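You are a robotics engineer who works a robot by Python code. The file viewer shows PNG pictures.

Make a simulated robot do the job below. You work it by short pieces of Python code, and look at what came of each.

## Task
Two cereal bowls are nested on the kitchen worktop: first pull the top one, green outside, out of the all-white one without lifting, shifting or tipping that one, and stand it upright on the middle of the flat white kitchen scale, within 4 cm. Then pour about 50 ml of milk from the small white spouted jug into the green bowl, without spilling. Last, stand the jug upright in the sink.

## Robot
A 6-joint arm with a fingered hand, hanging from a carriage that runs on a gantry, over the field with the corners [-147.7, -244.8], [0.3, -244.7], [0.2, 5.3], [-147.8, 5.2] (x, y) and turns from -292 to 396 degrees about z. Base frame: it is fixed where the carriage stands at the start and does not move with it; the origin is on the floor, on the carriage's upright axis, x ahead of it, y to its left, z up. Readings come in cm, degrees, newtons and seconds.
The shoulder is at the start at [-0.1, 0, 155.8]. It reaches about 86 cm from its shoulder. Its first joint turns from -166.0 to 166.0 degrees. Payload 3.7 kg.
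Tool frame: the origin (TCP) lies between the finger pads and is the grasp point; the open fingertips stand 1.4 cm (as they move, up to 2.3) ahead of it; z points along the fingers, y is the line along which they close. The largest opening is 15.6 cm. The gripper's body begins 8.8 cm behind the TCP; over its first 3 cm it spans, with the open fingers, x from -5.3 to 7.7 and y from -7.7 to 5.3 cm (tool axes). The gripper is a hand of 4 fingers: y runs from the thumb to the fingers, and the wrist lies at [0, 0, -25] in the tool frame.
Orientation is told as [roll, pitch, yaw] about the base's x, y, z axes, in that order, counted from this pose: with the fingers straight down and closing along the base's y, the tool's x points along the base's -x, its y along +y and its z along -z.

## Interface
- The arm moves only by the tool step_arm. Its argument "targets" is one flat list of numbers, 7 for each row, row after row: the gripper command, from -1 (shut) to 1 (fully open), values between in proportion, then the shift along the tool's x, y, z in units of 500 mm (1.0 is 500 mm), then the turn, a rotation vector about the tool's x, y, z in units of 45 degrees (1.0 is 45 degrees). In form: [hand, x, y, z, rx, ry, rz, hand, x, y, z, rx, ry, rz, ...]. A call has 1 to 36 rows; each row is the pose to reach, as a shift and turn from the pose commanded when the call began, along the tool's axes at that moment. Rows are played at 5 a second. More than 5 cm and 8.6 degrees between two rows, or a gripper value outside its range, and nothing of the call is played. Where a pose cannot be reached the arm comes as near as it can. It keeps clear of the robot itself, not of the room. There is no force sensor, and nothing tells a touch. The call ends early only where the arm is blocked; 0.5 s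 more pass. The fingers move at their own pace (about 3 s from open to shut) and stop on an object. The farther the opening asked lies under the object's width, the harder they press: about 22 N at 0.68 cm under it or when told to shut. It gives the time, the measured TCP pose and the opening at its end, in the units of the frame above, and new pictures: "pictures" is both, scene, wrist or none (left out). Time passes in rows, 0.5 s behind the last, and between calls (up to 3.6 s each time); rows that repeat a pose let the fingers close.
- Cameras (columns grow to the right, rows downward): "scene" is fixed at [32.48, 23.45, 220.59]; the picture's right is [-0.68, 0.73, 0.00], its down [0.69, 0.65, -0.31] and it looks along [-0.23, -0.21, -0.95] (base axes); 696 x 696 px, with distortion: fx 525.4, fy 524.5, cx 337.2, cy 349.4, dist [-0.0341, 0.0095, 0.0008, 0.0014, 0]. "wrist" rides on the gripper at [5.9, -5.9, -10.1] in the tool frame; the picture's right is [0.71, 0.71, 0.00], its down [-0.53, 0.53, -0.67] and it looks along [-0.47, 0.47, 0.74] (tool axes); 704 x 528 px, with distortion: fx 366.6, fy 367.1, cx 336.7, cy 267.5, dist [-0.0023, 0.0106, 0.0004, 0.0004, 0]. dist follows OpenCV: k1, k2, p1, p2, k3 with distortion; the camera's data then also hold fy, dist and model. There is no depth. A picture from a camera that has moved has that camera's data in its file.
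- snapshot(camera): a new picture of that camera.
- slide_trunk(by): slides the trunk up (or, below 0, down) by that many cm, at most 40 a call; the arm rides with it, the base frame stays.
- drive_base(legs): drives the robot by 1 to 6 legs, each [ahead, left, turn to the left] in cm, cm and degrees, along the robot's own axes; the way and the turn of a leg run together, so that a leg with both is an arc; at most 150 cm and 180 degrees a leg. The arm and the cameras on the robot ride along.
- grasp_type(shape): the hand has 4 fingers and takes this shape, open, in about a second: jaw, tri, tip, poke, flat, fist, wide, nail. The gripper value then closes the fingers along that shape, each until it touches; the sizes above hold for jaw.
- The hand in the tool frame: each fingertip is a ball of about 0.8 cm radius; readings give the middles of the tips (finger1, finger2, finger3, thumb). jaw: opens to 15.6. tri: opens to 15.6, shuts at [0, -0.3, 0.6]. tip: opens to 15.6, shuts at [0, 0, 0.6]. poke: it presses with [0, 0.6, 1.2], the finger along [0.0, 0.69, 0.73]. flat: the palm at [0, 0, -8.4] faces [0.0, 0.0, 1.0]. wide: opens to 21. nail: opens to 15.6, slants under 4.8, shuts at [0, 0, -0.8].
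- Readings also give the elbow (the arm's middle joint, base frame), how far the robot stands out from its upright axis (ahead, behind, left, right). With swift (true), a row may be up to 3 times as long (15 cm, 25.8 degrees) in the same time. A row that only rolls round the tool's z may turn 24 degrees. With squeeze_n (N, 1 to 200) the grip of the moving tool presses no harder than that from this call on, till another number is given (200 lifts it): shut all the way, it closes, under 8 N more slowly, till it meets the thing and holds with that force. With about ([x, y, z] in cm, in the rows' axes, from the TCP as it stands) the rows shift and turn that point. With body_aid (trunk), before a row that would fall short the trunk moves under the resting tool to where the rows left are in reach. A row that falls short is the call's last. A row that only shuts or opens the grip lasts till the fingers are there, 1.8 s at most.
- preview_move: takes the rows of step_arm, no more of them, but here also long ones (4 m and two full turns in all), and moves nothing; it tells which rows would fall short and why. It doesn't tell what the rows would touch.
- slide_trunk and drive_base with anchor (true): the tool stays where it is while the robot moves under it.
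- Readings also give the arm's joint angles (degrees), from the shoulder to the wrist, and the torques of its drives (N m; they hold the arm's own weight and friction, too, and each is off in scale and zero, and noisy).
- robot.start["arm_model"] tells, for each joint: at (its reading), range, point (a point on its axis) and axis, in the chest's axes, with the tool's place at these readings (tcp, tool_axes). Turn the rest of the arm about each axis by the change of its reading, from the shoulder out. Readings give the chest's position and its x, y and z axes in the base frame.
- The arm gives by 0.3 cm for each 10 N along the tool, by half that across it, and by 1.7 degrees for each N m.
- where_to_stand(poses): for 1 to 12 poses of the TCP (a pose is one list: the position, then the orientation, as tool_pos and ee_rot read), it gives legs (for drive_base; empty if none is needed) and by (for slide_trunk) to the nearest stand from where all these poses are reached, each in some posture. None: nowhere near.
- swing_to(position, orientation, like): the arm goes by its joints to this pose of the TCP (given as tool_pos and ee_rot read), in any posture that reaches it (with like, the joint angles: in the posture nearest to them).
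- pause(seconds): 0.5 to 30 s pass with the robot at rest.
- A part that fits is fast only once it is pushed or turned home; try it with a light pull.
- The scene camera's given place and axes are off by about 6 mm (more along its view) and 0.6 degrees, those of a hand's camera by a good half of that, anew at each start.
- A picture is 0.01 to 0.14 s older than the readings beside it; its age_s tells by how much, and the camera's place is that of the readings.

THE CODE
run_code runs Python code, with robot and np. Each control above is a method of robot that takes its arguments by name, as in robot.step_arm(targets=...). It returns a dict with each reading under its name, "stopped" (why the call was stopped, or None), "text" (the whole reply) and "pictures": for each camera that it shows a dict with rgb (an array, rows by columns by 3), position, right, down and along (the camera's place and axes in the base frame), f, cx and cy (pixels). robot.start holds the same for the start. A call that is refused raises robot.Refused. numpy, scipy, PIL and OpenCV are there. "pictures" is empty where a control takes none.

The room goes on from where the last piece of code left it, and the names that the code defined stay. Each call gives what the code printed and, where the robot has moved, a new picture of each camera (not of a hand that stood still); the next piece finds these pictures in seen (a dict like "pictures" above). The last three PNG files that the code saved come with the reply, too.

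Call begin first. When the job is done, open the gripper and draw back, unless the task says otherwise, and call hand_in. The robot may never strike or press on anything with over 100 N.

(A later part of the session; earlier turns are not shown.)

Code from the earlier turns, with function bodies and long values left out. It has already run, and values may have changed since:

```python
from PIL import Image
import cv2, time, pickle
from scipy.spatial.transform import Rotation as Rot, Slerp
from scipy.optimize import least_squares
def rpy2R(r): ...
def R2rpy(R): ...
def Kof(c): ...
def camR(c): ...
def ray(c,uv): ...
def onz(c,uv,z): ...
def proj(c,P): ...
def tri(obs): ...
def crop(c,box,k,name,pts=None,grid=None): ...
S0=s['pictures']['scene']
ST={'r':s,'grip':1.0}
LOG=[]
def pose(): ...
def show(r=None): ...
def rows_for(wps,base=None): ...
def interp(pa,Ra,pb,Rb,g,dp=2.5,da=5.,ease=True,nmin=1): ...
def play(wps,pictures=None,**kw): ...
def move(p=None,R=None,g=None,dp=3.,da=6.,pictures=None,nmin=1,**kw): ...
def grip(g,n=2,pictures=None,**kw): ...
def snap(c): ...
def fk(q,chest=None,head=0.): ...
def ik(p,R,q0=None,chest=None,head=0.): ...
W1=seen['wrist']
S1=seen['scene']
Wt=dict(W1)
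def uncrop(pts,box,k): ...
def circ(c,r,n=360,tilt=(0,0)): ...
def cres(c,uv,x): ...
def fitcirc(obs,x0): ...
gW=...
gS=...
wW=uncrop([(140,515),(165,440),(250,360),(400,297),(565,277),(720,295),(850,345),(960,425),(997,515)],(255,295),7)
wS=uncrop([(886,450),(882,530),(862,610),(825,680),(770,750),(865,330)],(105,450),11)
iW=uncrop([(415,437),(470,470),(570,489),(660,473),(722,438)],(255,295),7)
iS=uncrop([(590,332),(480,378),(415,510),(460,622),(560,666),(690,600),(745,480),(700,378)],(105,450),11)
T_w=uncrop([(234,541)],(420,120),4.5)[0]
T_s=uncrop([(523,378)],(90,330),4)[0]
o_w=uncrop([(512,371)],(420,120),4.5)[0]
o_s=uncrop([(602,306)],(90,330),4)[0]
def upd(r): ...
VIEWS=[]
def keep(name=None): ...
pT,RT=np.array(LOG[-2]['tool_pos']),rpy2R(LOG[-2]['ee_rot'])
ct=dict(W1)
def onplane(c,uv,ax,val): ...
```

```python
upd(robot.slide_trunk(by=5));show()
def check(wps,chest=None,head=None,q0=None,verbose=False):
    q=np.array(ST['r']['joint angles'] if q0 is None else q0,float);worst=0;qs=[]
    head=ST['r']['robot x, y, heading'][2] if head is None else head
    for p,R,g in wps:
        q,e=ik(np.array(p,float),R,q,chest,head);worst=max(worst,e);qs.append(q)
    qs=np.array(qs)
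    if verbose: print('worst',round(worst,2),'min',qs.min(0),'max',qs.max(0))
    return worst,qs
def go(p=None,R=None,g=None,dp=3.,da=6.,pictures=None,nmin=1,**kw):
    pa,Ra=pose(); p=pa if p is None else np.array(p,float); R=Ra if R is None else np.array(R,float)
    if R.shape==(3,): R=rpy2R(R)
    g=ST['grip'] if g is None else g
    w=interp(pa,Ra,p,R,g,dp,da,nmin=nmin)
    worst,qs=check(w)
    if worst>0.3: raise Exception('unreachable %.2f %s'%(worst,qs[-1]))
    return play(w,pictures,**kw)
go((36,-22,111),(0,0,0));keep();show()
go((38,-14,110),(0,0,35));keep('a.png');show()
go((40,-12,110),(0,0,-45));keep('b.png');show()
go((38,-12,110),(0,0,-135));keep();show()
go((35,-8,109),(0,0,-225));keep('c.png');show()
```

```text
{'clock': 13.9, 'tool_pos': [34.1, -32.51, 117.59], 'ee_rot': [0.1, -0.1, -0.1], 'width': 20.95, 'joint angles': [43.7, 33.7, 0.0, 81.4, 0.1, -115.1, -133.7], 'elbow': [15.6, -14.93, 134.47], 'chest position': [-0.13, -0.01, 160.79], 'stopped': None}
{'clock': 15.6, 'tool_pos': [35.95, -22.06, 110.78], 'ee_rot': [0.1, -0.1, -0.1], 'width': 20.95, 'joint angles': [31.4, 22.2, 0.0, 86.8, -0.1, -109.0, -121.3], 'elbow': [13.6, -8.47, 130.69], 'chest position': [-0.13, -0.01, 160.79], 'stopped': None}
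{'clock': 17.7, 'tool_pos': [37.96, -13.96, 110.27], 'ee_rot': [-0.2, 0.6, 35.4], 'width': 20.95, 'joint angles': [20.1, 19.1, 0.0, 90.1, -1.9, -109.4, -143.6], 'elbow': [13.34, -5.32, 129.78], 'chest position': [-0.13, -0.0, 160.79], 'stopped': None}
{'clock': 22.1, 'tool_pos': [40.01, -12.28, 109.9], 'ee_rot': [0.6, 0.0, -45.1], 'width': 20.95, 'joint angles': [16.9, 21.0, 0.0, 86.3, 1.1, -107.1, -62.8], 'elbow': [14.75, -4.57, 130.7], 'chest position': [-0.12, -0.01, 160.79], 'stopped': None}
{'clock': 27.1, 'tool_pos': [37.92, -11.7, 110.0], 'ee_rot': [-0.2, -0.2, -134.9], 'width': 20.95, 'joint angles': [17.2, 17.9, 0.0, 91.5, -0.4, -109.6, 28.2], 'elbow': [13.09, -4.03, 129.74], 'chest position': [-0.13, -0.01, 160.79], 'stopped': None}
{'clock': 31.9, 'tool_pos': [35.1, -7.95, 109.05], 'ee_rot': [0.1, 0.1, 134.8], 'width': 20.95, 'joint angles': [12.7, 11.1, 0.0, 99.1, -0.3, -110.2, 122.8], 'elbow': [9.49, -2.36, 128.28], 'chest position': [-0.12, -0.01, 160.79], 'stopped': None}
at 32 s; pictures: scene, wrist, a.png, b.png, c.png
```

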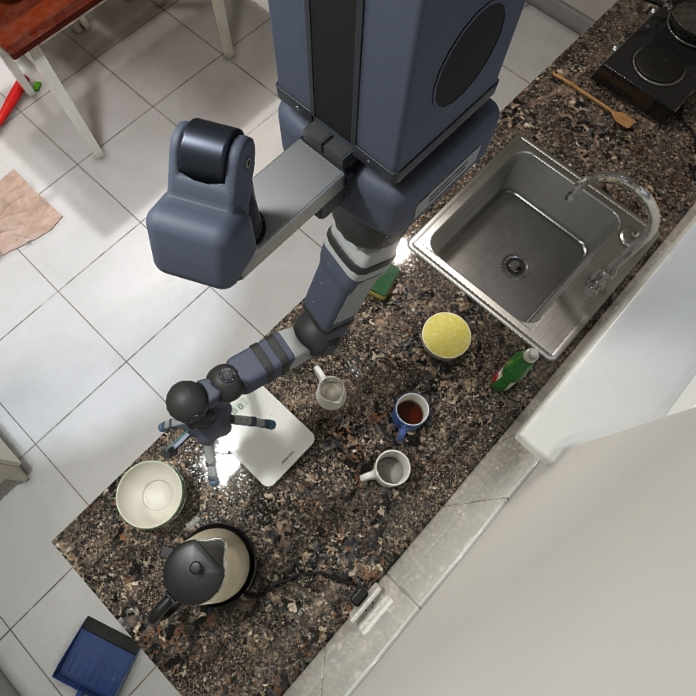

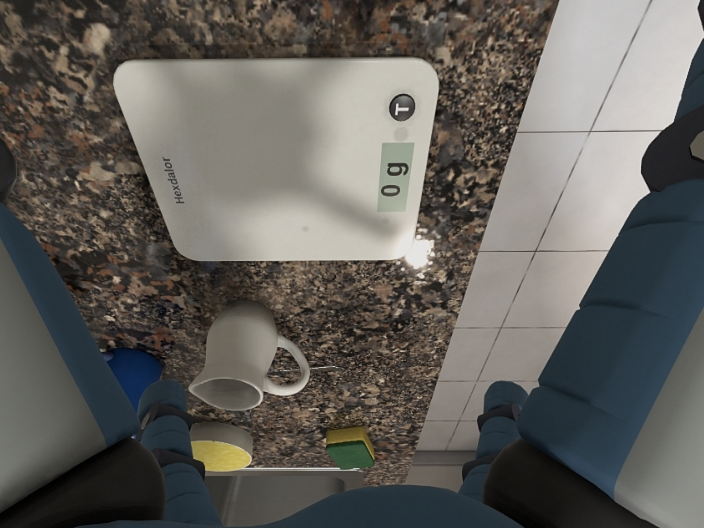

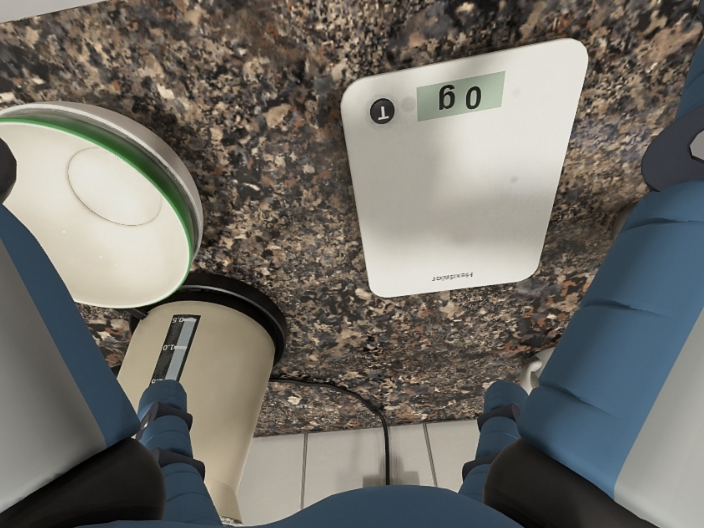

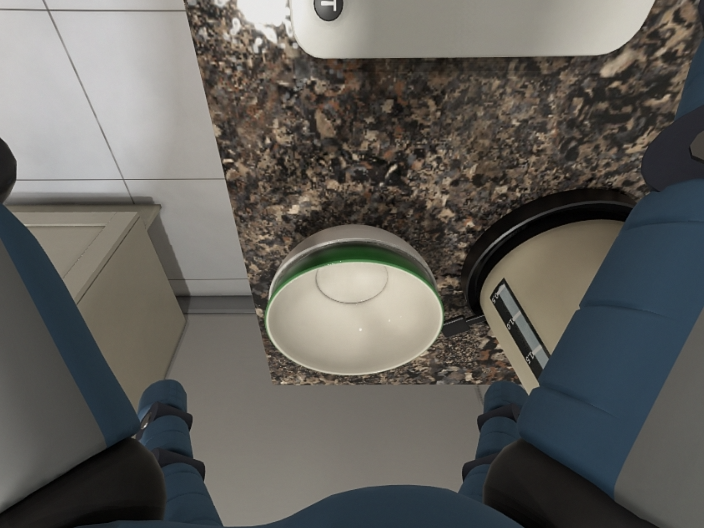

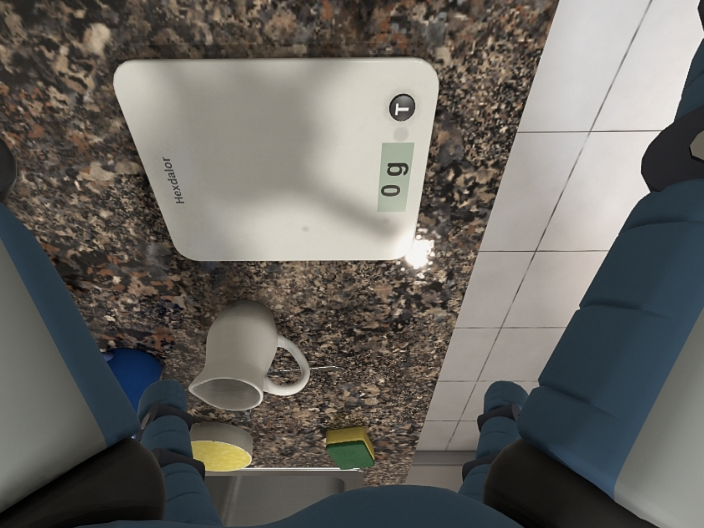

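```python
def ortho(c,z,xr=(0,80),yr=(-24,30),res=0.1):
    xs=np.arange(*xr,res);ys=np.arange(*yr,res);X,Y=np.meshgrid(xs,ys)
    uv=proj(c,np.c_[X.ravel(),Y.ravel(),np.full(X.size,z)]).reshape(*X.shape,2)
    uv=np.nan_to_num(uv,nan=-10).astype(np.float32)
    im=cv2.remap(c['rgb'],uv[...,0],uv[...,1],cv2.INTER_CUBIC)
    return im,xs,ys
cams=VIEWS+[S0]
Z=91.5
orth=[ortho(c,Z) for c in cams]
xs,ys=orth[0][1:]
def prep(im,sg):
    g=cv2.cvtColor(im,cv2.COLOR_RGB2GRAY).astype(np.float32);g=np.log(g+20)
    return cv2.GaussianBlur(g,(0,0),sg)-cv2.GaussianBlur(g,(0,0),8)
G=[prep(o[0],1.3) for o in orth]
def granite(x,y):
    if y<-19.5 or x>78: return False
    if 18<x<42 and y<10: return False
    if np.hypot(x-56.4,y+10.7)<11 or np.hypot(x-59,y-9.7)<13 or np.hypot(x-11.6,y-1.8)<8: return False
    return True
M=[];h=18;sr=22
for i in range(len(cams)):
  for j in range(i+1,len(cams)):
    n=0
    for yy in range(h+sr,len(ys)-h-sr,20):
      for xx in range(h+sr,len(xs)-h-sr,20):
        if not granite(xs[xx],ys[yy]): continue
        if orth[i][0][yy-h:yy+h,xx-h:xx+h].sum(2).min()==0 or orth[j][0][yy-h:yy+h,xx-h:xx+h].sum(2).min()==0: continue
        t=G[i][yy-h:yy+h+1,xx-h:xx+h+1]
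        if t.std()<0.08: continue
        m=cv2.matchTemplate(G[j][yy-h-sr:yy+h+sr+1,xx-h-sr:xx+h+sr+1],t,cv2.TM_CCOEFF_NORMED)
        _,mx,_,(a,b)=cv2.minMaxLoc(m)
        if mx<0.75 or min(a,b)<1 or max(a,b)>2*sr-1: continue
        da=.5*(m[b,a-1]-m[b,a+1])/(m[b,a-1]-2*mx+m[b,a+1]);db=.5*(m[b-1,a]-m[b+1,a])/(m[b-1,a]-2*mx+m[b+1,a])
        P=[xs[xx],ys[yy],Z];Q=[xs[xx]+.1*(a+da-sr),ys[yy]+.1*(b+db-sr),Z]
        M.append((i,j,proj(cams[i],P)[0],proj(cams[j],Q)[0],np.array(Q)-P));n+=1
    if n: print(i,j,n,np.median([m[4] for m in M[-n:]],0))
def corr(c,x):
    R=camR(c);d=dict(c);d['position']=np.array(c['position'])+R.T@x[:3]
    R2=Rot.from_rotvec(x[3:6],degrees=True).as_matrix()@R
    d['right'],d['down'],d['along']=R2;return d
from collections import defaultdict
MM=defaultdict(list)
for m in M: MM[m[:2]].append(m)
def resid(x):
    cc=[corr(corr(c,x[:6]),x[13+6*k:19+6*k]) for k,c in enumerate(VIEWS)]+[corr(S0,x[6:12])];out=[]
    for (i,j),L in MM.items():
        a=onz(cc[i],[m[2] for m in L],x[12]).reshape(-1,3);b=onz(cc[j],[m[3] for m in L],x[12]).reshape(-1,3)
        out.append((a-b)[:,:2].ravel()/0.06)
    return np.concatenate(out+[x[:6]/.35,x[6:12]/.6,x[13:]/np.tile([.05,.05,.05,.08,.08,.08],len(VIEWS))])
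x0=np.zeros(13+6*len(VIEWS));x0[12]=Z
o=least_squares(resid,x0,loss='soft_l1');CAL=o.x
print(CAL[:6],CAL[6:12],CAL[12],np.median(np.abs(o.fun))*.06);print(CAL[13:].reshape(-1,6))
print(np.sqrt(np.diag(np.linalg.inv(o.jac.T@o.jac)))[:13])
```

```text
0 1 89 [ 0.05 -0.28  0.  ]
0 2 67 [ 0.1  -0.18  0.  ]
0 3 52 [-0.01 -0.08  0.  ]
0 4 13 [0.07 0.38 0.  ]
0 5 1 [ 0.17 -0.23  0.  ]
0 6 55 [ 1.07 -0.27  0.  ]
1 2 109 [0.03 0.03 0.  ]
1 3 53 [-0.06  0.15  0.  ]
1 4 10 [0.03 0.44 0.  ]
1 5 5 [0.08 0.15 0.  ]
1 6 74 [0.98 0.02 0.  ]
2 3 51 [-0.1   0.03  0.  ]
2 4 9 [-0.04  0.23  0.  ]
2 5 47 [0.06 0.08 0.  ]
2 6 138 [0.9  0.02 0.  ]
3 4 11 [0.04 0.19 0.  ]
3 6 21 [ 1.1  -0.02  0.  ]
4 5 6 [ 0.   -0.15  0.  ]
4 6 9 [ 0.73 -0.49  0.  ]
5 6 117 [ 0.74 -0.12  0.  ]
[ 0.23  0.27  0.05 -0.28  0.22  0.13] [ 0.08 -0.44  0.75  0.01 -0.26  0.18] 91.41525388207064 0.00690159882391795
[[ 0.07  0.05  0.18  0.01  0.09  0.01]
 [ 0.02  0.09  0.01 -0.03 -0.1   0.05]
 [-0.03 -0.01 -0.14  0.02 -0.04 -0.03]
 [-0.03 -0.01 -0.15  0.   -0.01 -0.02]
 [-0.03 -0.02  0.08 -0.    0.01  0.02]
 [ 0.03 -0.04 -0.   -0.01  0.05 -0.01]]
[0.05 0.27 0.28 0.04 0.15 0.16 0.21 0.24 0.56 0.08 0.09 0.21 0.43]
at 32 s; pictures: none, as the robot has not moved
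```

```python
def RB(yaw,tilt_axis=(1,0,0),tilt=0):
    return Rot.from_rotvec(np.array(tilt_axis,float)/np.linalg.norm(tilt_axis)*tilt,degrees=True).as_matrix()@rpy2R([0,0,yaw])
go((36,-2,112),RB(135,(0,1,0),-35));keep('a.png');show()
go((38,-8,112),RB(160,(1,0,0),25));keep('b.png');show()
go((38,-12,112),RB(180,(1,0,0),-30));keep();show()
go((40,-10,112),RB(-110,(0,1,0),-20));keep();show()
go((44,-12,112),RB(-45,(0,1,0),-15));keep('c.png');show()
```

```text
Traceback (most recent call last):
  File "code9", line 4, in <module>
    go((36,-2,112),RB(135,(0,1,0),-35));keep('a.png');show()
    ~~^^^^^^^^^^^^^^^^^^^^^^^^^^^^^^^^^
  File "code7", line 17, in go
    if worst>0.3: raise Exception('unreachable %.2f %s'%(worst,qs[-1]))
                  ^^^^^^^^^^^^^^^^^^^^^^^^^^^^^^^^^^^^^^^^^^^^^^^^^^^^^
Exception: unreachable 1.50 [-14.96  -2.09   0.   122.99  84.   -81.13  63.83]
at 32 s; pictures: none, as the robot has not moved
```

```python
def RP(p,yaw,tilt):
    c=np.array(ST['r']['chest position']);u=np.array(p[:2],float)-c[:2];u/=np.linalg.norm(u)
    return RB(yaw,(u[1],-u[0],0),tilt)   # tilt>0: fingers point outward
def plane_path(pb,yaw_a,tilt_a,yaw_b,tilt_b,g=None,dp=3,da=6):
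    pa,_=pose();pb=np.array(pb,float);g=ST['grip'] if g is None else g
    n=int(np.ceil(1.5*max(np.linalg.norm(pb-pa)/dp,np.hypot(yaw_b-yaw_a,tilt_b-tilt_a)/da,1)));w=[]
    for i in range(1,n+1):
        t=i/n;t=t*t*(3-2*t);p=pa+(pb-pa)*t
        w.append((p,RP(p,yaw_a+(yaw_b-yaw_a)*t,tilt_a+(tilt_b-tilt_a)*t),g))
    return w
def run(w,**kw):
    worst,qs=check(w)
    if worst>0.35: raise Exception('unreachable %.2f %s'%(worst,qs[-1]))
    return play(w,**kw)
run(plane_path((38,-4,114),-225,0,-225,35));keep('a.png');show()
run(plane_path((38,-8,114),-225,35,-140,35));keep('b.png');show()
run(plane_path((40,-12,110),-140,35,-50,25));keep('c.png');show()
```

```text
{'clock': 34.1, 'tool_pos': [37.85, -4.27, 114.01], 'ee_rot': [-23.4, 26.6, 129.6], 'width': 20.95, 'joint angles': [4.7, -8.8, 0.0, 123.4, 5.6, -79.7, 124.4], 'elbow': [-1.74, 0.13, 126.69], 'chest position': [-0.14, -0.01, 160.79], 'stopped': None}
{'clock': 38.8, 'tool_pos': [37.94, -7.9, 114.06], 'ee_rot': [28.7, 20.7, -134.4], 'width': 20.95, 'joint angles': [16.8, -7.4, 0.0, 122.0, -16.4, -79.4, 50.0], 'elbow': [-0.87, -0.0, 126.8], 'chest position': [-0.13, -0.01, 160.84], 'stopped': None}
{'clock': 43.9, 'tool_pos': [40.05, -12.13, 109.89], 'ee_rot': [14.6, -20.5, -53.2], 'width': 20.95, 'joint angles': [23.1, 3.8, 0.0, 105.7, -27.5, -84.0, -34.7], 'elbow': [5.1, -2.22, 127.44], 'chest position': [-0.17, -0.06, 160.88], 'stopped': None}
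at 44 s; pictures: scene, wrist, a.png, b.png, c.png
```

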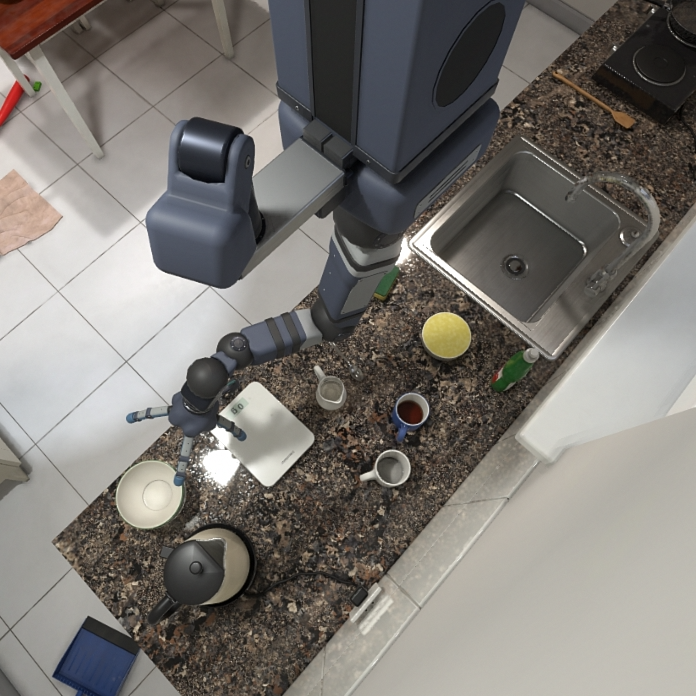

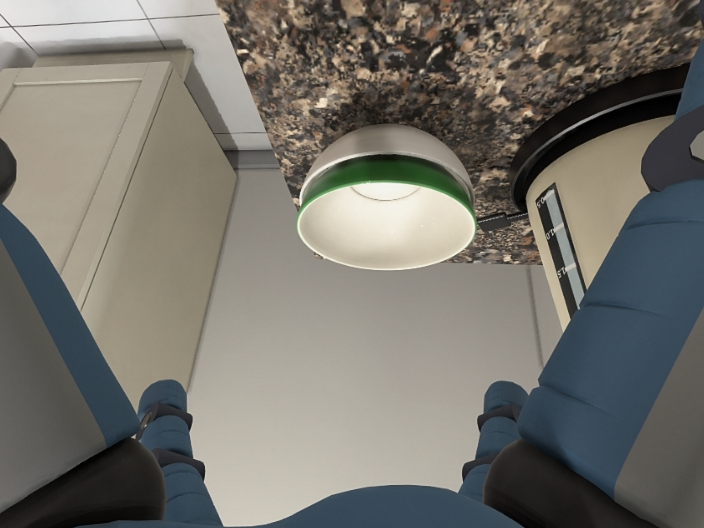

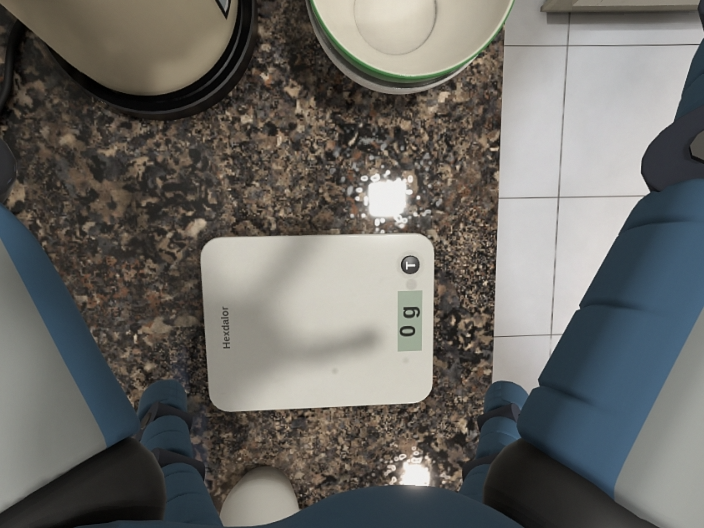

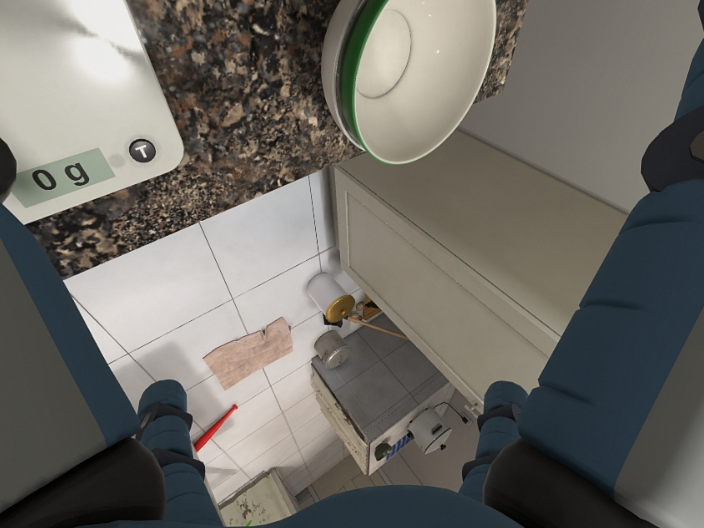

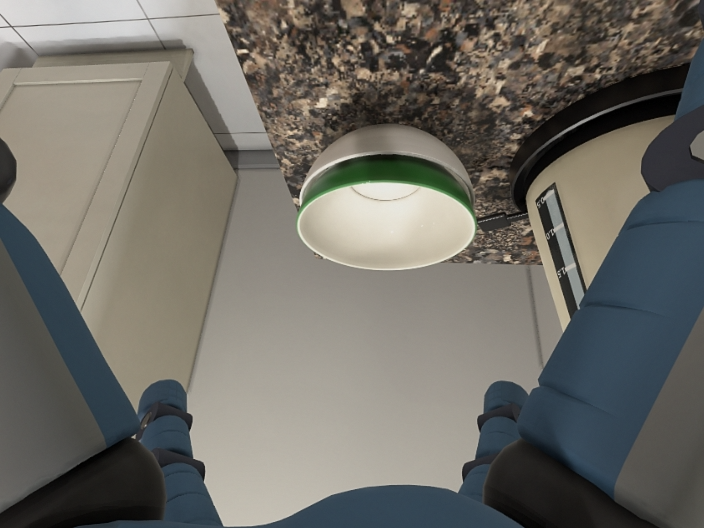

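```python
def calibrate(views,Z=91.4,xr=(0,80),yr=(-24,30)):
    cams=views+[S0]
    orth=[ortho(c,Z,xr,yr) for c in cams];xs,ys=orth[0][1:]
    G=[prep(o[0],1.3) for o in orth];MM=defaultdict(list);h=18;sr=18
    for i in range(len(cams)):
      for j in range(i+1,len(cams)):
        for yy in range(h+sr,len(ys)-h-sr,25):
          for xx in range(h+sr,len(xs)-h-sr,25):
            if not granite(xs[xx],ys[yy]): continue
            if orth[i][0][yy-h:yy+h,xx-h:xx+h].sum(2).min()==0 or orth[j][0][yy-h:yy+h,xx-h:xx+h].sum(2).min()==0: continue
            t=G[i][yy-h:yy+h+1,xx-h:xx+h+1]
            if t.std()<0.08: continue
            m=cv2.matchTemplate(G[j][yy-h-sr:yy+h+sr+1,xx-h-sr:xx+h+sr+1],t,cv2.TM_CCOEFF_NORMED)
            _,mx,_,(a,b)=cv2.minMaxLoc(m)
            if mx<0.78 or min(a,b)<1 or max(a,b)>2*sr-1: continue
            da=.5*(m[b,a-1]-m[b,a+1])/(m[b,a-1]-2*mx+m[b,a+1]);db=.5*(m[b-1,a]-m[b+1,a])/(m[b-1,a]-2*mx+m[b+1,a])
            P=[xs[xx],ys[yy],Z];Q=[xs[xx]+.1*(a+da-sr),ys[yy]+.1*(b+db-sr),Z]
            MM[i,j].append((proj(cams[i],P)[0],proj(cams[j],Q)[0]))
    MM={k:np.array(v) for k,v in MM.items()}
    def resid(x):
        cc=[corr(corr(c,x[:6]),x[13+6*k:19+6*k]) for k,c in enumerate(views)]+[corr(S0,x[6:12])];out=[]
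        for (i,j),L in MM.items():
            a=onz(cc[i],L[:,0],x[12]).reshape(-1,3);b=onz(cc[j],L[:,1],x[12]).reshape(-1,3)
            out.append((a-b)[:,:2].ravel()/0.04)
        return np.concatenate(out+[x[:6]/.35,x[6:12]/.6,x[13:]/np.tile([.07,.07,.07,.08,.08,.08],len(views))])
    x0=np.zeros(13+6*len(views));x0[12]=Z
    o=least_squares(resid,x0,loss='soft_l1',max_nfev=30);x=o.x
    print(x[:6],x[6:12],x[12],np.median(np.abs(o.fun))*.04);print(x[13:].reshape(-1,6))
    print(np.sqrt(np.diag(np.linalg.inv(o.jac.T@o.jac)))[:13])
    return x,[corr(corr(c,x[:6]),x[13+6*k:19+6*k]) for k,c in enumerate(views)]
t0=time.time();CAL,CV=calibrate(VIEWS);print(time.time()-t0)
def cw(c): return corr(c,CAL[:6])
def cs(c): return corr(c,CAL[6:12])
ZT=CAL[12]
g,e=fitcirc([(CV[0],gW),(cs(S1),gS)],[57,-11,100,7.5]);print('green',g,e)
w_,e=fitcirc([(CV[0],wW),(cs(S1),wS)],[57,-11,98,7.5]);print('white',w_,e)
print('inner',fitcirc([(CV[0],iW),(cs(S1),iS)],[57,-11,94,3.5]))
print('T',tri([(CV[0],T_w),(cs(S1),T_s),(CV[2],(382,111)),(CV[5],(402,107)),(CV[6],(410,264)),(CV[7],(142,151))]))
for k,(i,box) in enumerate([(8,(285,110,490,285)),(7,(310,0,510,175)),(3,(255,215,460,390))]):
    crop(CV[i],box,5,'abc'[k]+'.png',pts=np.r_[proj(CV[i],circ(g,g[3],60)),proj(CV[i],circ(w_,w_[3],60))],grid=20)
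```

```text
[ 0.25  0.11  0.09 -0.27  0.36 -0.03] [ 0.19 -0.23  0.22 -0.03 -0.33 -0.04] 91.10054497264012 0.0058864719226114914
[[ 0.05  0.01  0.14 -0.01  0.06  0.02]
 [ 0.04  0.1  -0.01 -0.05 -0.07  0.03]
 [-0.04  0.03 -0.1   0.01 -0.03 -0.04]
 [-0.02  0.03 -0.1  -0.   -0.02 -0.02]
 [-0.02 -0.02  0.11  0.01 -0.    0.  ]
 [-0.01 -0.03  0.03 -0.01  0.09 -0.01]
 [ 0.07 -0.    0.   -0.   -0.   -0.01]
 [ 0.01 -0.06 -0.01 -0.03  0.01 -0.02]
 [-0.06 -0.03 -0.02  0.15 -0.    0.04]]
[0.04 0.08 0.09 0.04 0.07 0.09 0.16 0.16 0.38 0.06 0.06 0.1  0.14]
19.180255651474
green [ 56.03 -10.71 100.31   7.26] 0.23209070311497287
white [ 56.17 -10.58  97.88   7.43] 0.2730175082091568
inner (array([ 56.05, -10.72,  94.53,   3.42]), np.float64(0.2248280108010042))
T (array([ 34.64, -12.48,  92.99]), [array([ 0. , -0.1]), array([0. , 0.1]), array([-0.2, -0.3]), array([0. , 0.4]), array([0.1, 0.4]), array([ 0.6, -0.2])])
at 44 s; pictures: a.png, b.png, c.png
```

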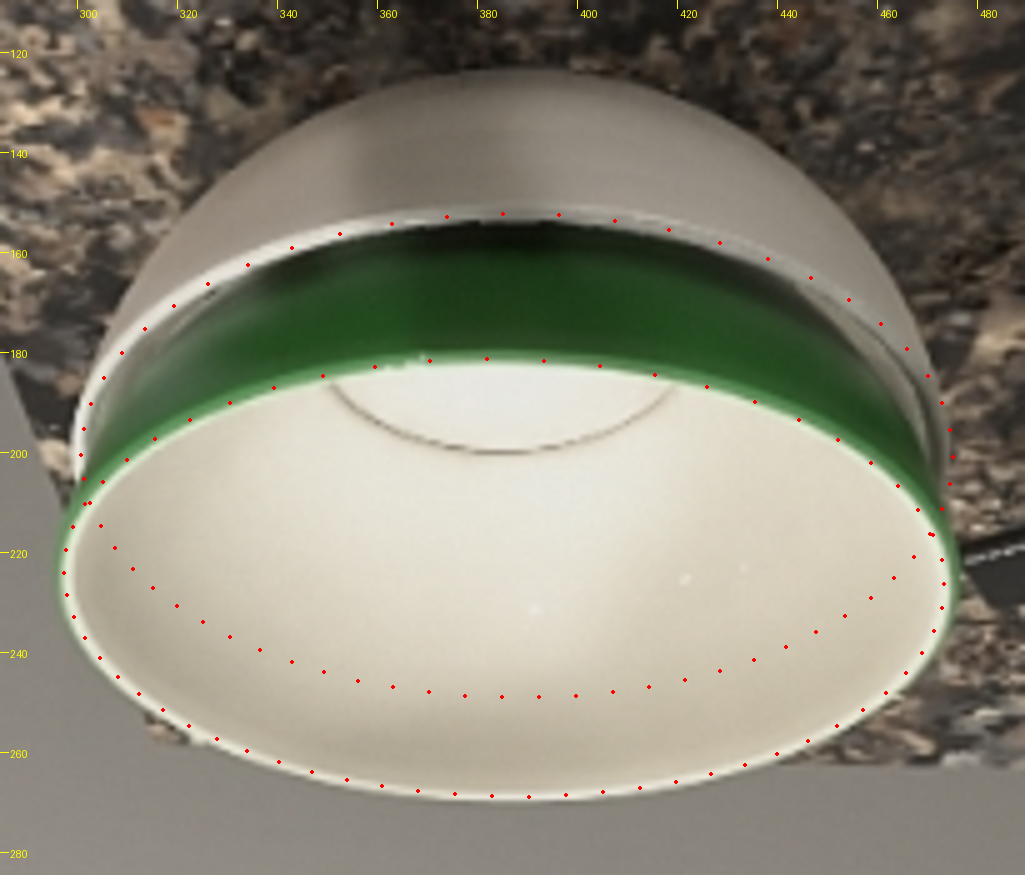

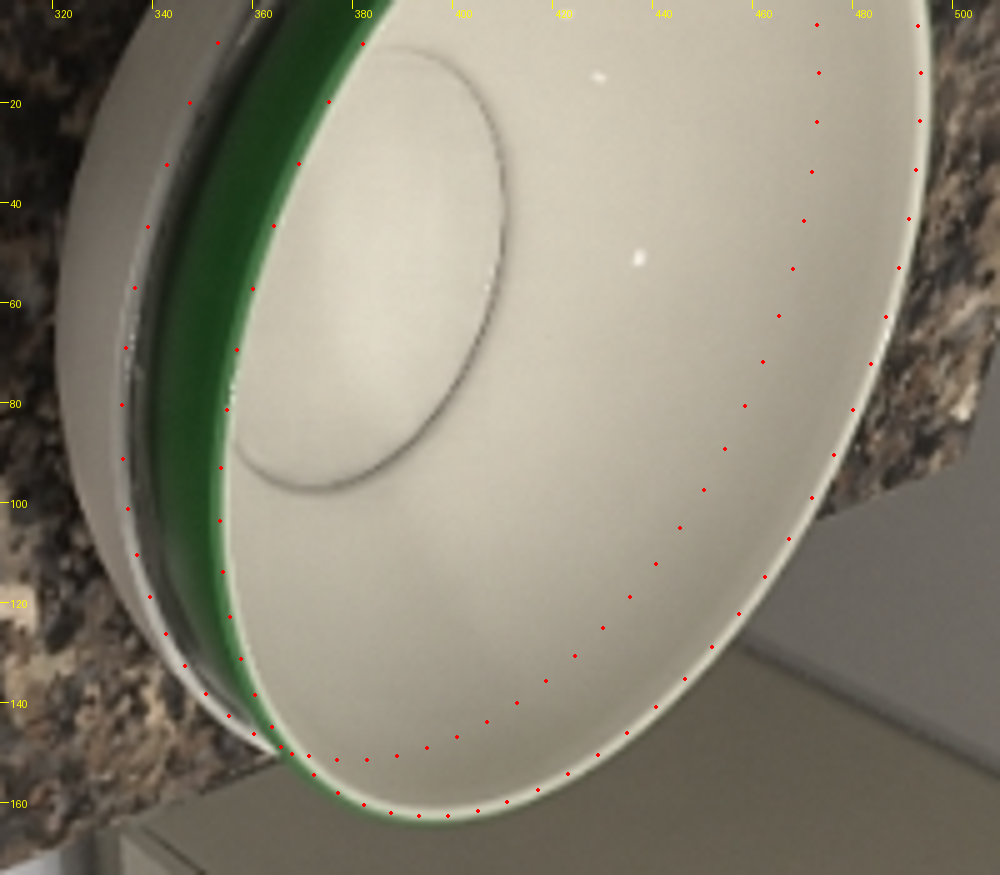

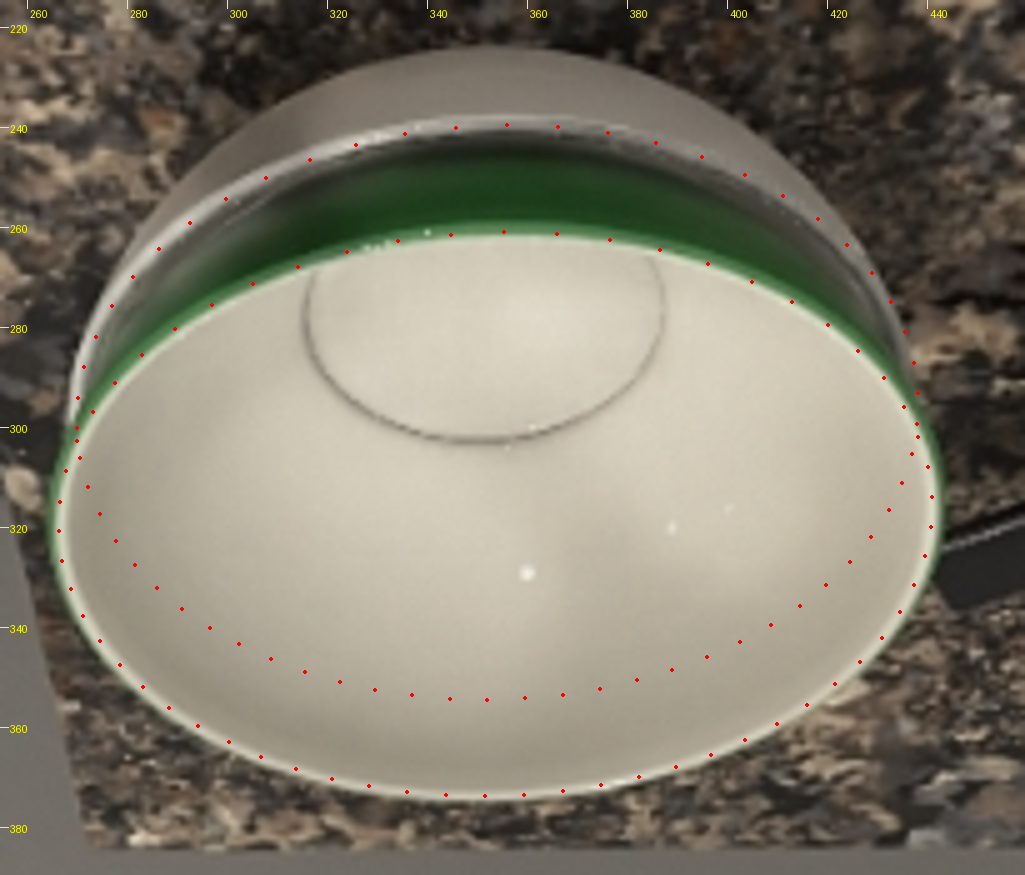

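```python
BOWL=np.array([56.03,-10.71,100.31])
for zc in (138,141,144,147):
    for z in (99.9,108):
        q,e=ik(np.array([56.03,-10.71,z]),rpy2R([0,0,-51]),q0=[0,50,0,50,0,-100,-40],chest=[-0.15,-10.7,zc]);print(zc,z,q,round(e,2))
# scale outline from the top view
c=CV[6]
E=onz(c,[(300,235.5),(400,233.7),(434.5,270),(433,370),(390,404.8),(250,410.5),(207,370),(202,280)],93.0);print(E)
print('display',onz(c,[(398,291),(422,290.5),(422,350.5),(398.5,351.5)],93.0))
run(plane_path((42,-12,110),-50,25,-51,0));show()
for gq in (0.7,0.55,0.42,0.3,0.7):
    r=grip(gq,2);print(gq,r['width'],r['fingertips'])
```

```text
138 99.9 [   0.     54.45    0.     51.23    0.   -105.69  -39.01] 0.0
138 108 [   0.     61.37    0.     53.27   -0.   -115.    -39.01] 0.83
141 99.9 [   0.     53.64    0.     46.5     0.   -100.15  -39.02] 0.0
141 108 [   0.     57.23    0.     56.42   -0.   -113.66  -39.01] 0.0
144 99.9 [  0.    53.76   0.    39.83   0.02 -93.6  -39.03] 0.0
144 108 [   0.     55.41    0.     53.74    0.   -109.17  -39.01] 0.0
147 99.9 [  0.01  55.8    0.    29.01  -0.02 -84.81 -39.  ] 0.0
147 108 [   0.     54.13    0.     49.97    0.   -104.11  -39.02] 0.0
[[ 37.59  -2.21  93.  ]
 [ 37.56 -11.51  93.  ]
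 [ 34.05 -14.84  93.  ]
 [ 24.15 -14.81  93.  ]
 [ 20.75 -10.53  93.  ]
 [ 20.85   3.15  93.  ]
 [ 25.1    6.98  93.  ]
 [ 33.72   6.9   93.  ]]
display [[ 32.13 -11.33  93.  ]
 [ 32.11 -13.65  93.  ]
 [ 26.18 -13.7   93.  ]
 [ 26.17 -11.38  93.  ]]
{'clock': 45.9, 'tool_pos': [42.07, -11.97, 110.15], 'ee_rot': [-0.1, -0.2, -50.7], 'width': 20.95, 'joint angles': [15.8, 24.5, 0.0, 80.8, -0.5, -105.4, -54.7], 'elbow': [16.17, -4.71, 131.73], 'chest position': [-0.16, -0.06, 160.89], 'stopped': None}
0.7 17.73 [[9.71, -0.03, -0.07], [-0.05, 9.77, -0.04], [-9.66, -0.03, -0.2], [0.1, -9.73, -0.07]]
0.55 15.93 [[8.9, -0.03, 0.48], [-0.01, 8.73, 0.55], [-8.86, -0.05, 0.37], [0.06, -8.89, 0.41]]
0.42 14.86 [[8.19, -0.02, 0.69], [0.05, 8.18, 0.67], [-8.19, 0.0, 0.54], [0.0, -8.29, 0.62]]
0.3 13.15 [[7.59, -0.01, 0.72], [-0.05, 7.66, 0.69], [-7.6, 0.04, 0.71], [0.01, -7.61, 0.62]]
0.7 17.74 [[9.64, 0.01, -0.02], [0.0, 9.7, 0.03], [-9.68, 0.03, 0.0], [-0.03, -9.65, -0.08]]
at 55 s; pictures: scene, wrist
```

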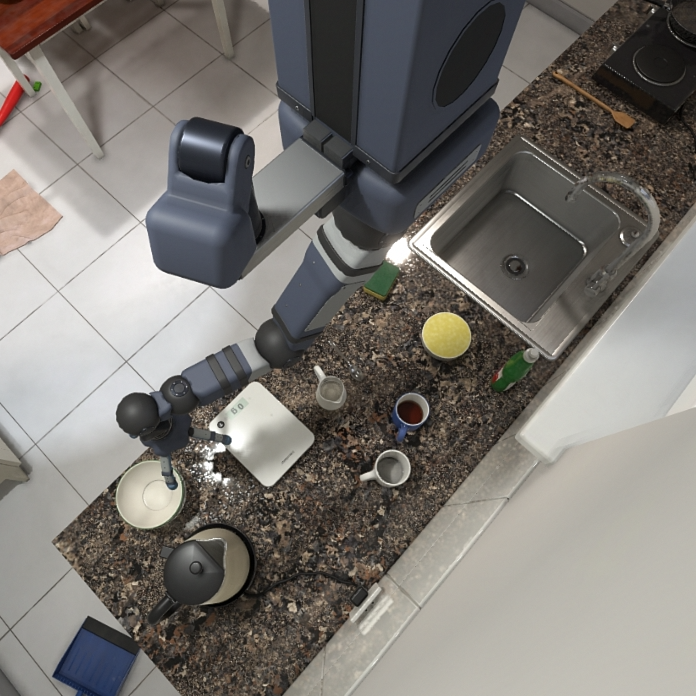

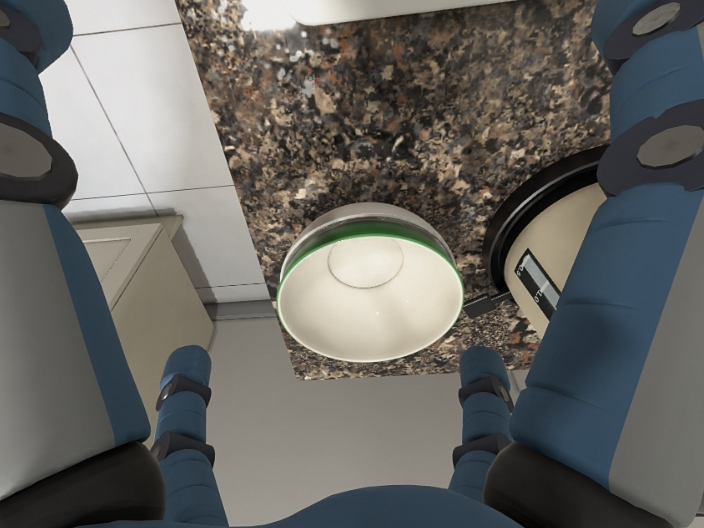

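```python
r=upd(robot.drive_base(legs=[[0,-10.7,0]]));show();print(r['robot x, y, heading'])
go((52,-11,110),(0,0,-51));show()
upd(robot.slide_trunk(by=-11,anchor=True));show()
go((56.03,-10.71,107),(0,0,-51));show()
upd(robot.slide_trunk(by=-7.5,anchor=True));show()
go((56.03,-10.71,105),(0,0,-51));show()
c=cw(keep())
crop(c,(0,0,704,528),1.6,'a.png',pts=proj(c,circ(BOWL,7.26,90)))
```

```text
{'clock': 55.9, 'tool_pos': [42.13, -22.52, 109.95], 'ee_rot': [-0.1, -0.1, -50.5], 'width': 17.74, 'joint angles': [15.9, 24.5, 0.0, 80.8, -0.4, -105.3, -54.8], 'elbow': [16.44, -15.03, 131.54], 'chest position': [-0.12, -10.7, 160.98], 'stopped': None}
[-0.31, -10.59, 0.2]
{'clock': 57.8, 'tool_pos': [51.78, -11.23, 110.13], 'ee_rot': [0.1, 0.0, -51.0], 'width': 17.74, 'joint angles': [0.2, 42.1, 0.0, 49.1, 3.5, -91.1, -42.5], 'elbow': [25.26, -10.83, 137.82], 'chest position': [-0.12, -10.75, 160.98], 'stopped': None}
{'clock': 60.2, 'tool_pos': [51.81, -11.16, 110.28], 'ee_rot': [0.2, 0.0, -51.0], 'width': 17.74, 'joint angles': [0.7, 44.1, 0.0, 68.9, 0.3, -113.0, -39.8], 'elbow': [25.95, -10.85, 127.99], 'chest position': [-0.14, -10.7, 149.92], 'stopped': None}
{'clock': 61.2, 'tool_pos': [56.08, -10.66, 106.86], 'ee_rot': [-0.1, 0.2, -51.1], 'width': 17.74, 'joint angles': [0.0, 54.0, 0.0, 41.5, 1.3, -95.7, -40.1], 'elbow': [29.44, -10.92, 132.44], 'chest position': [-0.14, -10.7, 149.92], 'stopped': None}
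{'clock': 62.9, 'tool_pos': [56.11, -10.68, 106.91], 'ee_rot': [0.0, 0.1, -51.1], 'width': 17.74, 'joint angles': [0.1, 55.8, 0.0, 53.6, 0.4, -109.5, -39.3], 'elbow': [29.94, -11.02, 126.46], 'chest position': [-0.14, -10.7, 142.58], 'stopped': None}
{'clock': 63.5, 'tool_pos': [56.08, -10.7, 104.86], 'ee_rot': [0.0, 0.2, -51.1], 'width': 17.74, 'joint angles': [0.1, 55.1, 0.0, 50.7, 0.5, -106.0, -39.4], 'elbow': [29.8, -10.45, 125.98], 'chest position': [-0.14, -10.7, 142.58], 'stopped': None}
at 63 s; pictures: scene, wrist, a.png
```

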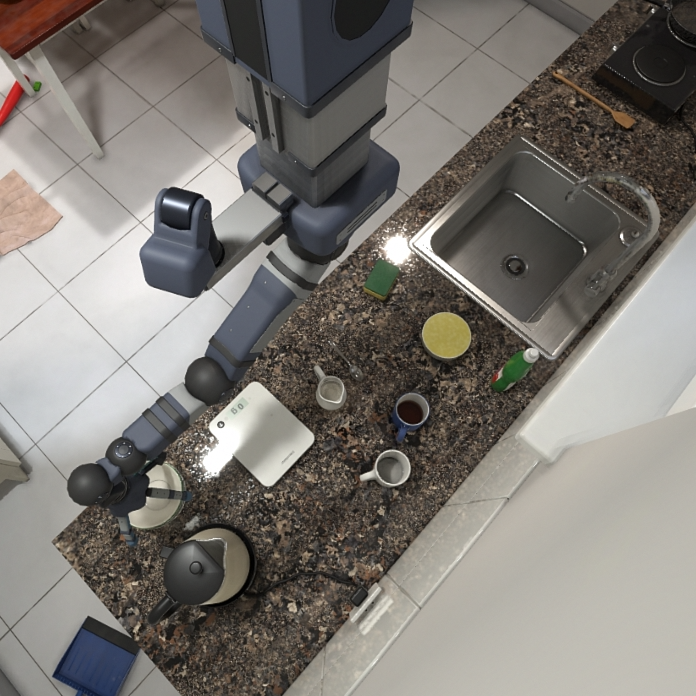

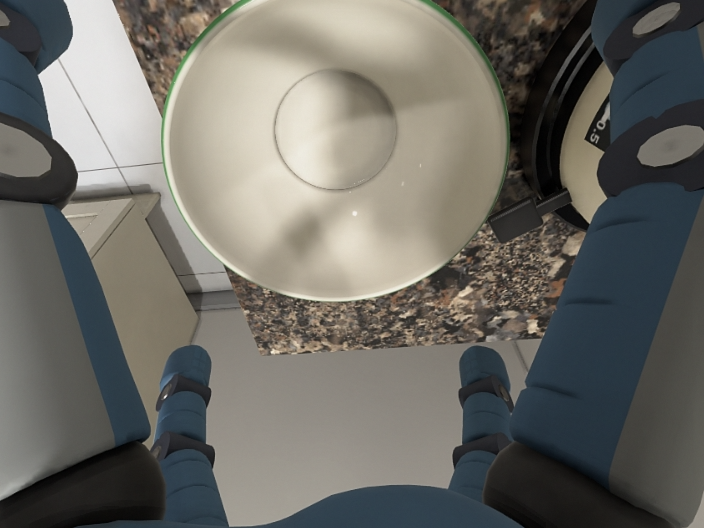

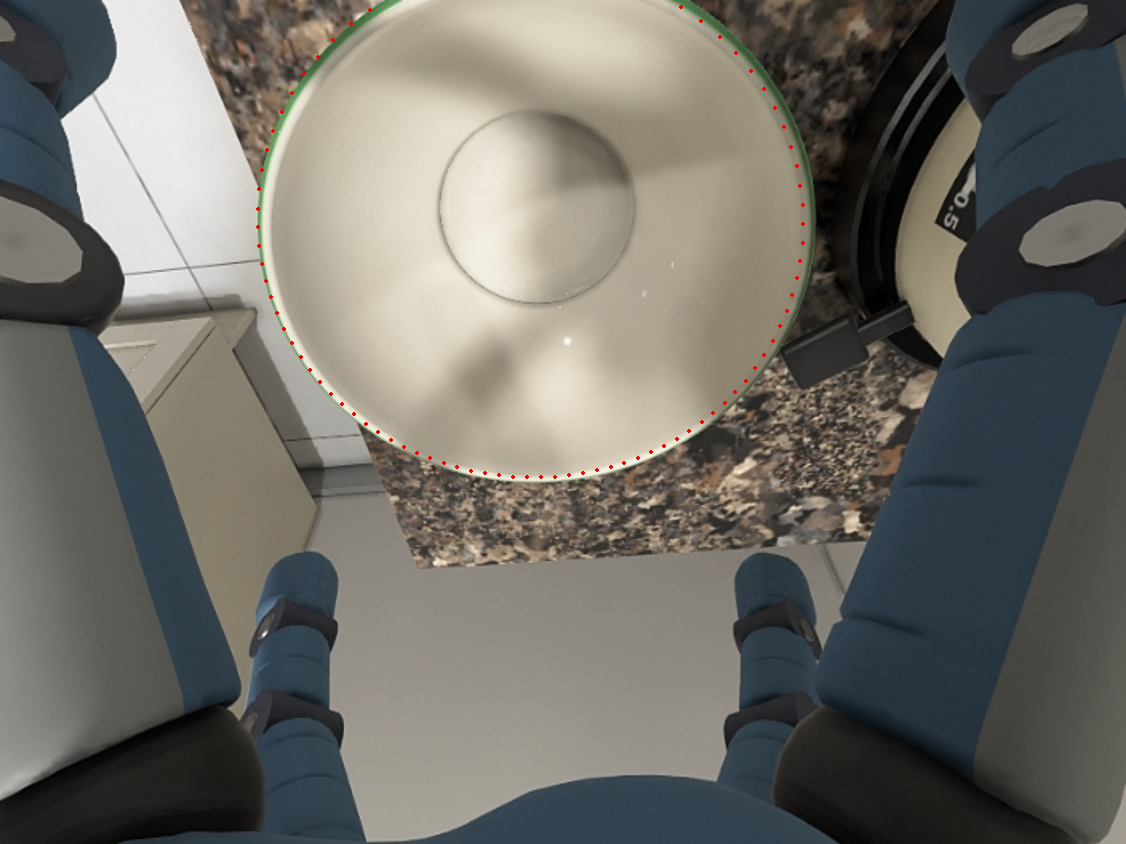

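```python
P,e=tri([(c,(515,220)),(CV[8],(493,221)),(cs(S1),(167,552.5))]);print('switch',P,e)
assert P[2]<97
go((56.05,-10.62,101.5),(0,0,-51),dp=1.5);show()
go((56.05,-10.62,99.95),(0,0,-51),dp=1.0);show();print(ST['r']['joint torques'])
c=cw(keep())
crop(c,(0,0,704,528),1.6,'a.png',pts=proj(c,circ(BOWL,7.26,90)))
```

```text
switch [62.85  0.49 94.78] [array([-0.7, -1. ]), array([0.7, 0.3]), array([-0.3,  0.1])]
{'clock': 64.7, 'tool_pos': [55.9, -10.81, 101.57], 'ee_rot': [0.0, -0.3, -51.1], 'width': 17.74, 'joint angles': [0.1, 53.2, 0.0, 47.7, -1.3, -100.7, -37.7], 'elbow': [29.23, -10.84, 125.12], 'chest position': [-0.15, -10.7, 142.58], 'stopped': None}
{'clock': 65.6, 'tool_pos': [56.0, -10.41, 99.85], 'ee_rot': [-0.1, 0.1, -50.7], 'width': 17.74, 'joint angles': [-0.2, 53.8, 0.0, 42.9, 0.1, -96.8, -39.1], 'elbow': [29.27, -10.48, 125.3], 'chest position': [-0.15, -10.7, 142.58], 'stopped': None}
[1.19, 22.75, 0.09, 7.49, -0.19, -0.18, 0.16]
at 66 s; pictures: scene, wrist, a.png
```

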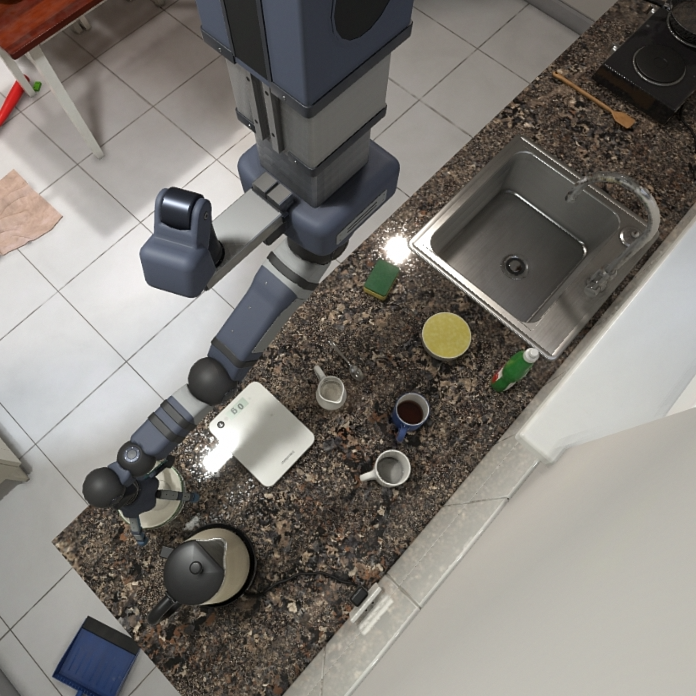

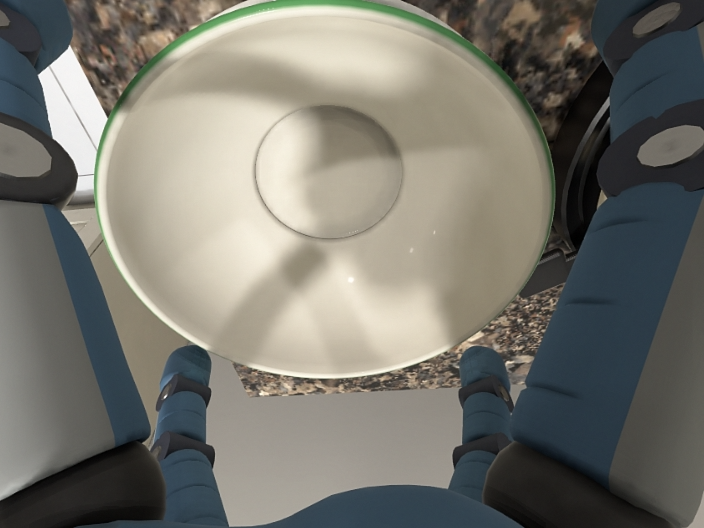

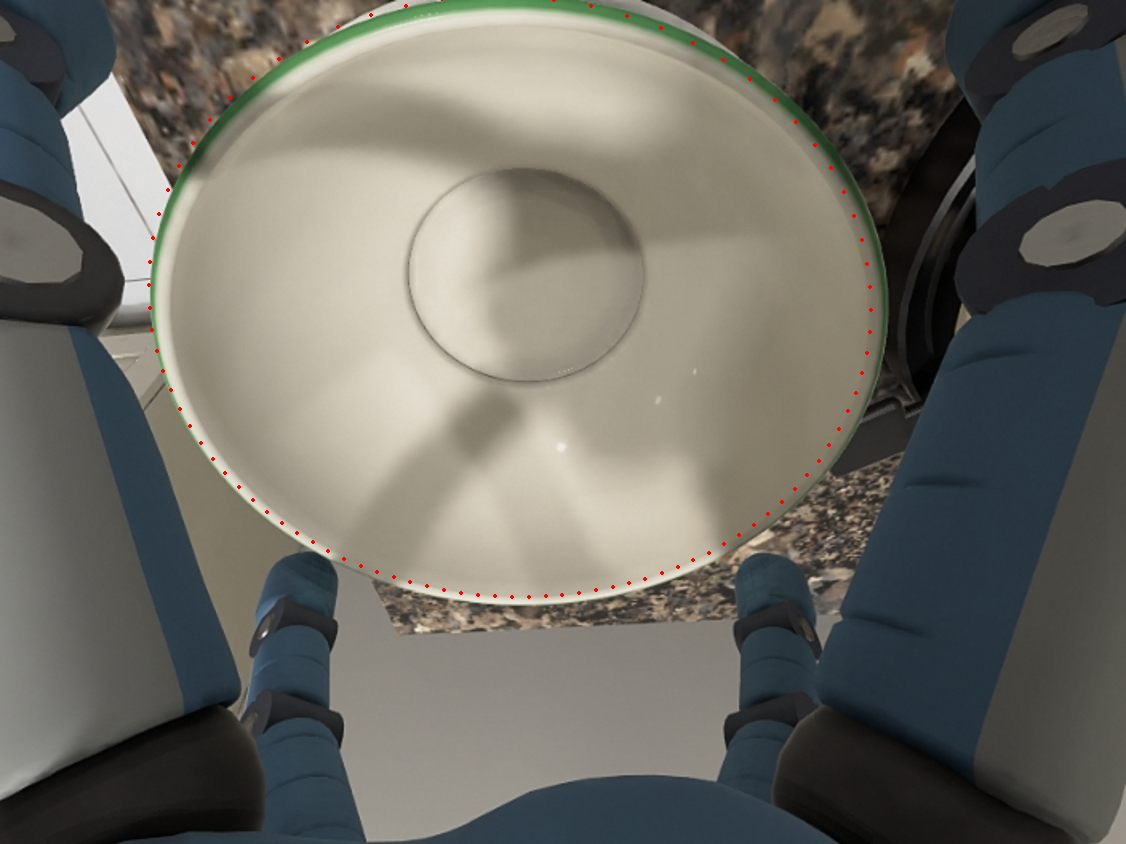

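```python
def intool(c):
    p,R=c['tool'];d=dict(c);d['position']=R.T@(np.array(c['position'])-p)
    for k in('right','down','along'):d[k]=R.T@np.array(c[k])
    return d
uv=uncrop([(160,300),(190,180),(300,60),(470,10),(690,45),(820,150),(880,300),(845,445),(720,555),(530,601),(330,555),(200,440)],(0,0),1.6)
o=least_squares(lambda x:cres(c,uv,np.r_[x,7.26]),BOWL);print(o.x,np.std(o.fun),pose()[0])
d=o.x[:2]-pose()[0][:2];print(d)
upd(robot.step_arm(targets=rows_for([(pose()[0]+np.r_[d,0.05],pose()[1],0.7)]*2)));show()
r=grip(0.52,2,squeeze_n=12);print(r['width'],r['fingertips'])
r=grip(0.25,6,squeeze_n=12);print(r['width'],r['fingertips']);show();print(r['joint torques'])
```

```text
[ 56.16 -10.54 100.41] 1.1333943481449038 [ 56.   -10.41  99.85]
[ 0.16 -0.13]
{'clock': 66.1, 'tool_pos': [56.25, -10.47, 100.06], 'ee_rot': [-0.2, 0.1, -50.7], 'width': 17.74, 'joint angles': [-0.1, 54.6, 0.0, 41.4, 0.1, -96.1, -39.2], 'elbow': [29.53, -10.74, 125.84], 'chest position': [-0.13, -10.7, 142.58], 'stopped': None}
15.68 [[8.69, 0.03, 0.64], [0.03, 8.88, 0.46], [-8.8, 0.05, 0.52], [0.03, -8.79, 0.46]]
14.79 [[7.82, 0.02, 0.86], [0.0, 7.9, 0.82], [-7.9, -0.01, 0.65], [-0.03, -8.07, 0.72]]
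{'clock': 69.6, 'tool_pos': [56.26, -10.45, 100.05], 'ee_rot': [-0.2, 0.2, -50.7], 'width': 14.79, 'joint angles': [-0.1, 54.6, 0.0, 41.4, 0.0, -96.2, -39.1], 'elbow': [29.81, -10.43, 125.93], 'chest position': [-0.14, -10.7, 142.58], 'stopped': None}
[0.43, 22.57, 0.43, 7.02, -0.09, 0.31, -0.03]
at 70 s; pictures: scene, wrist
```

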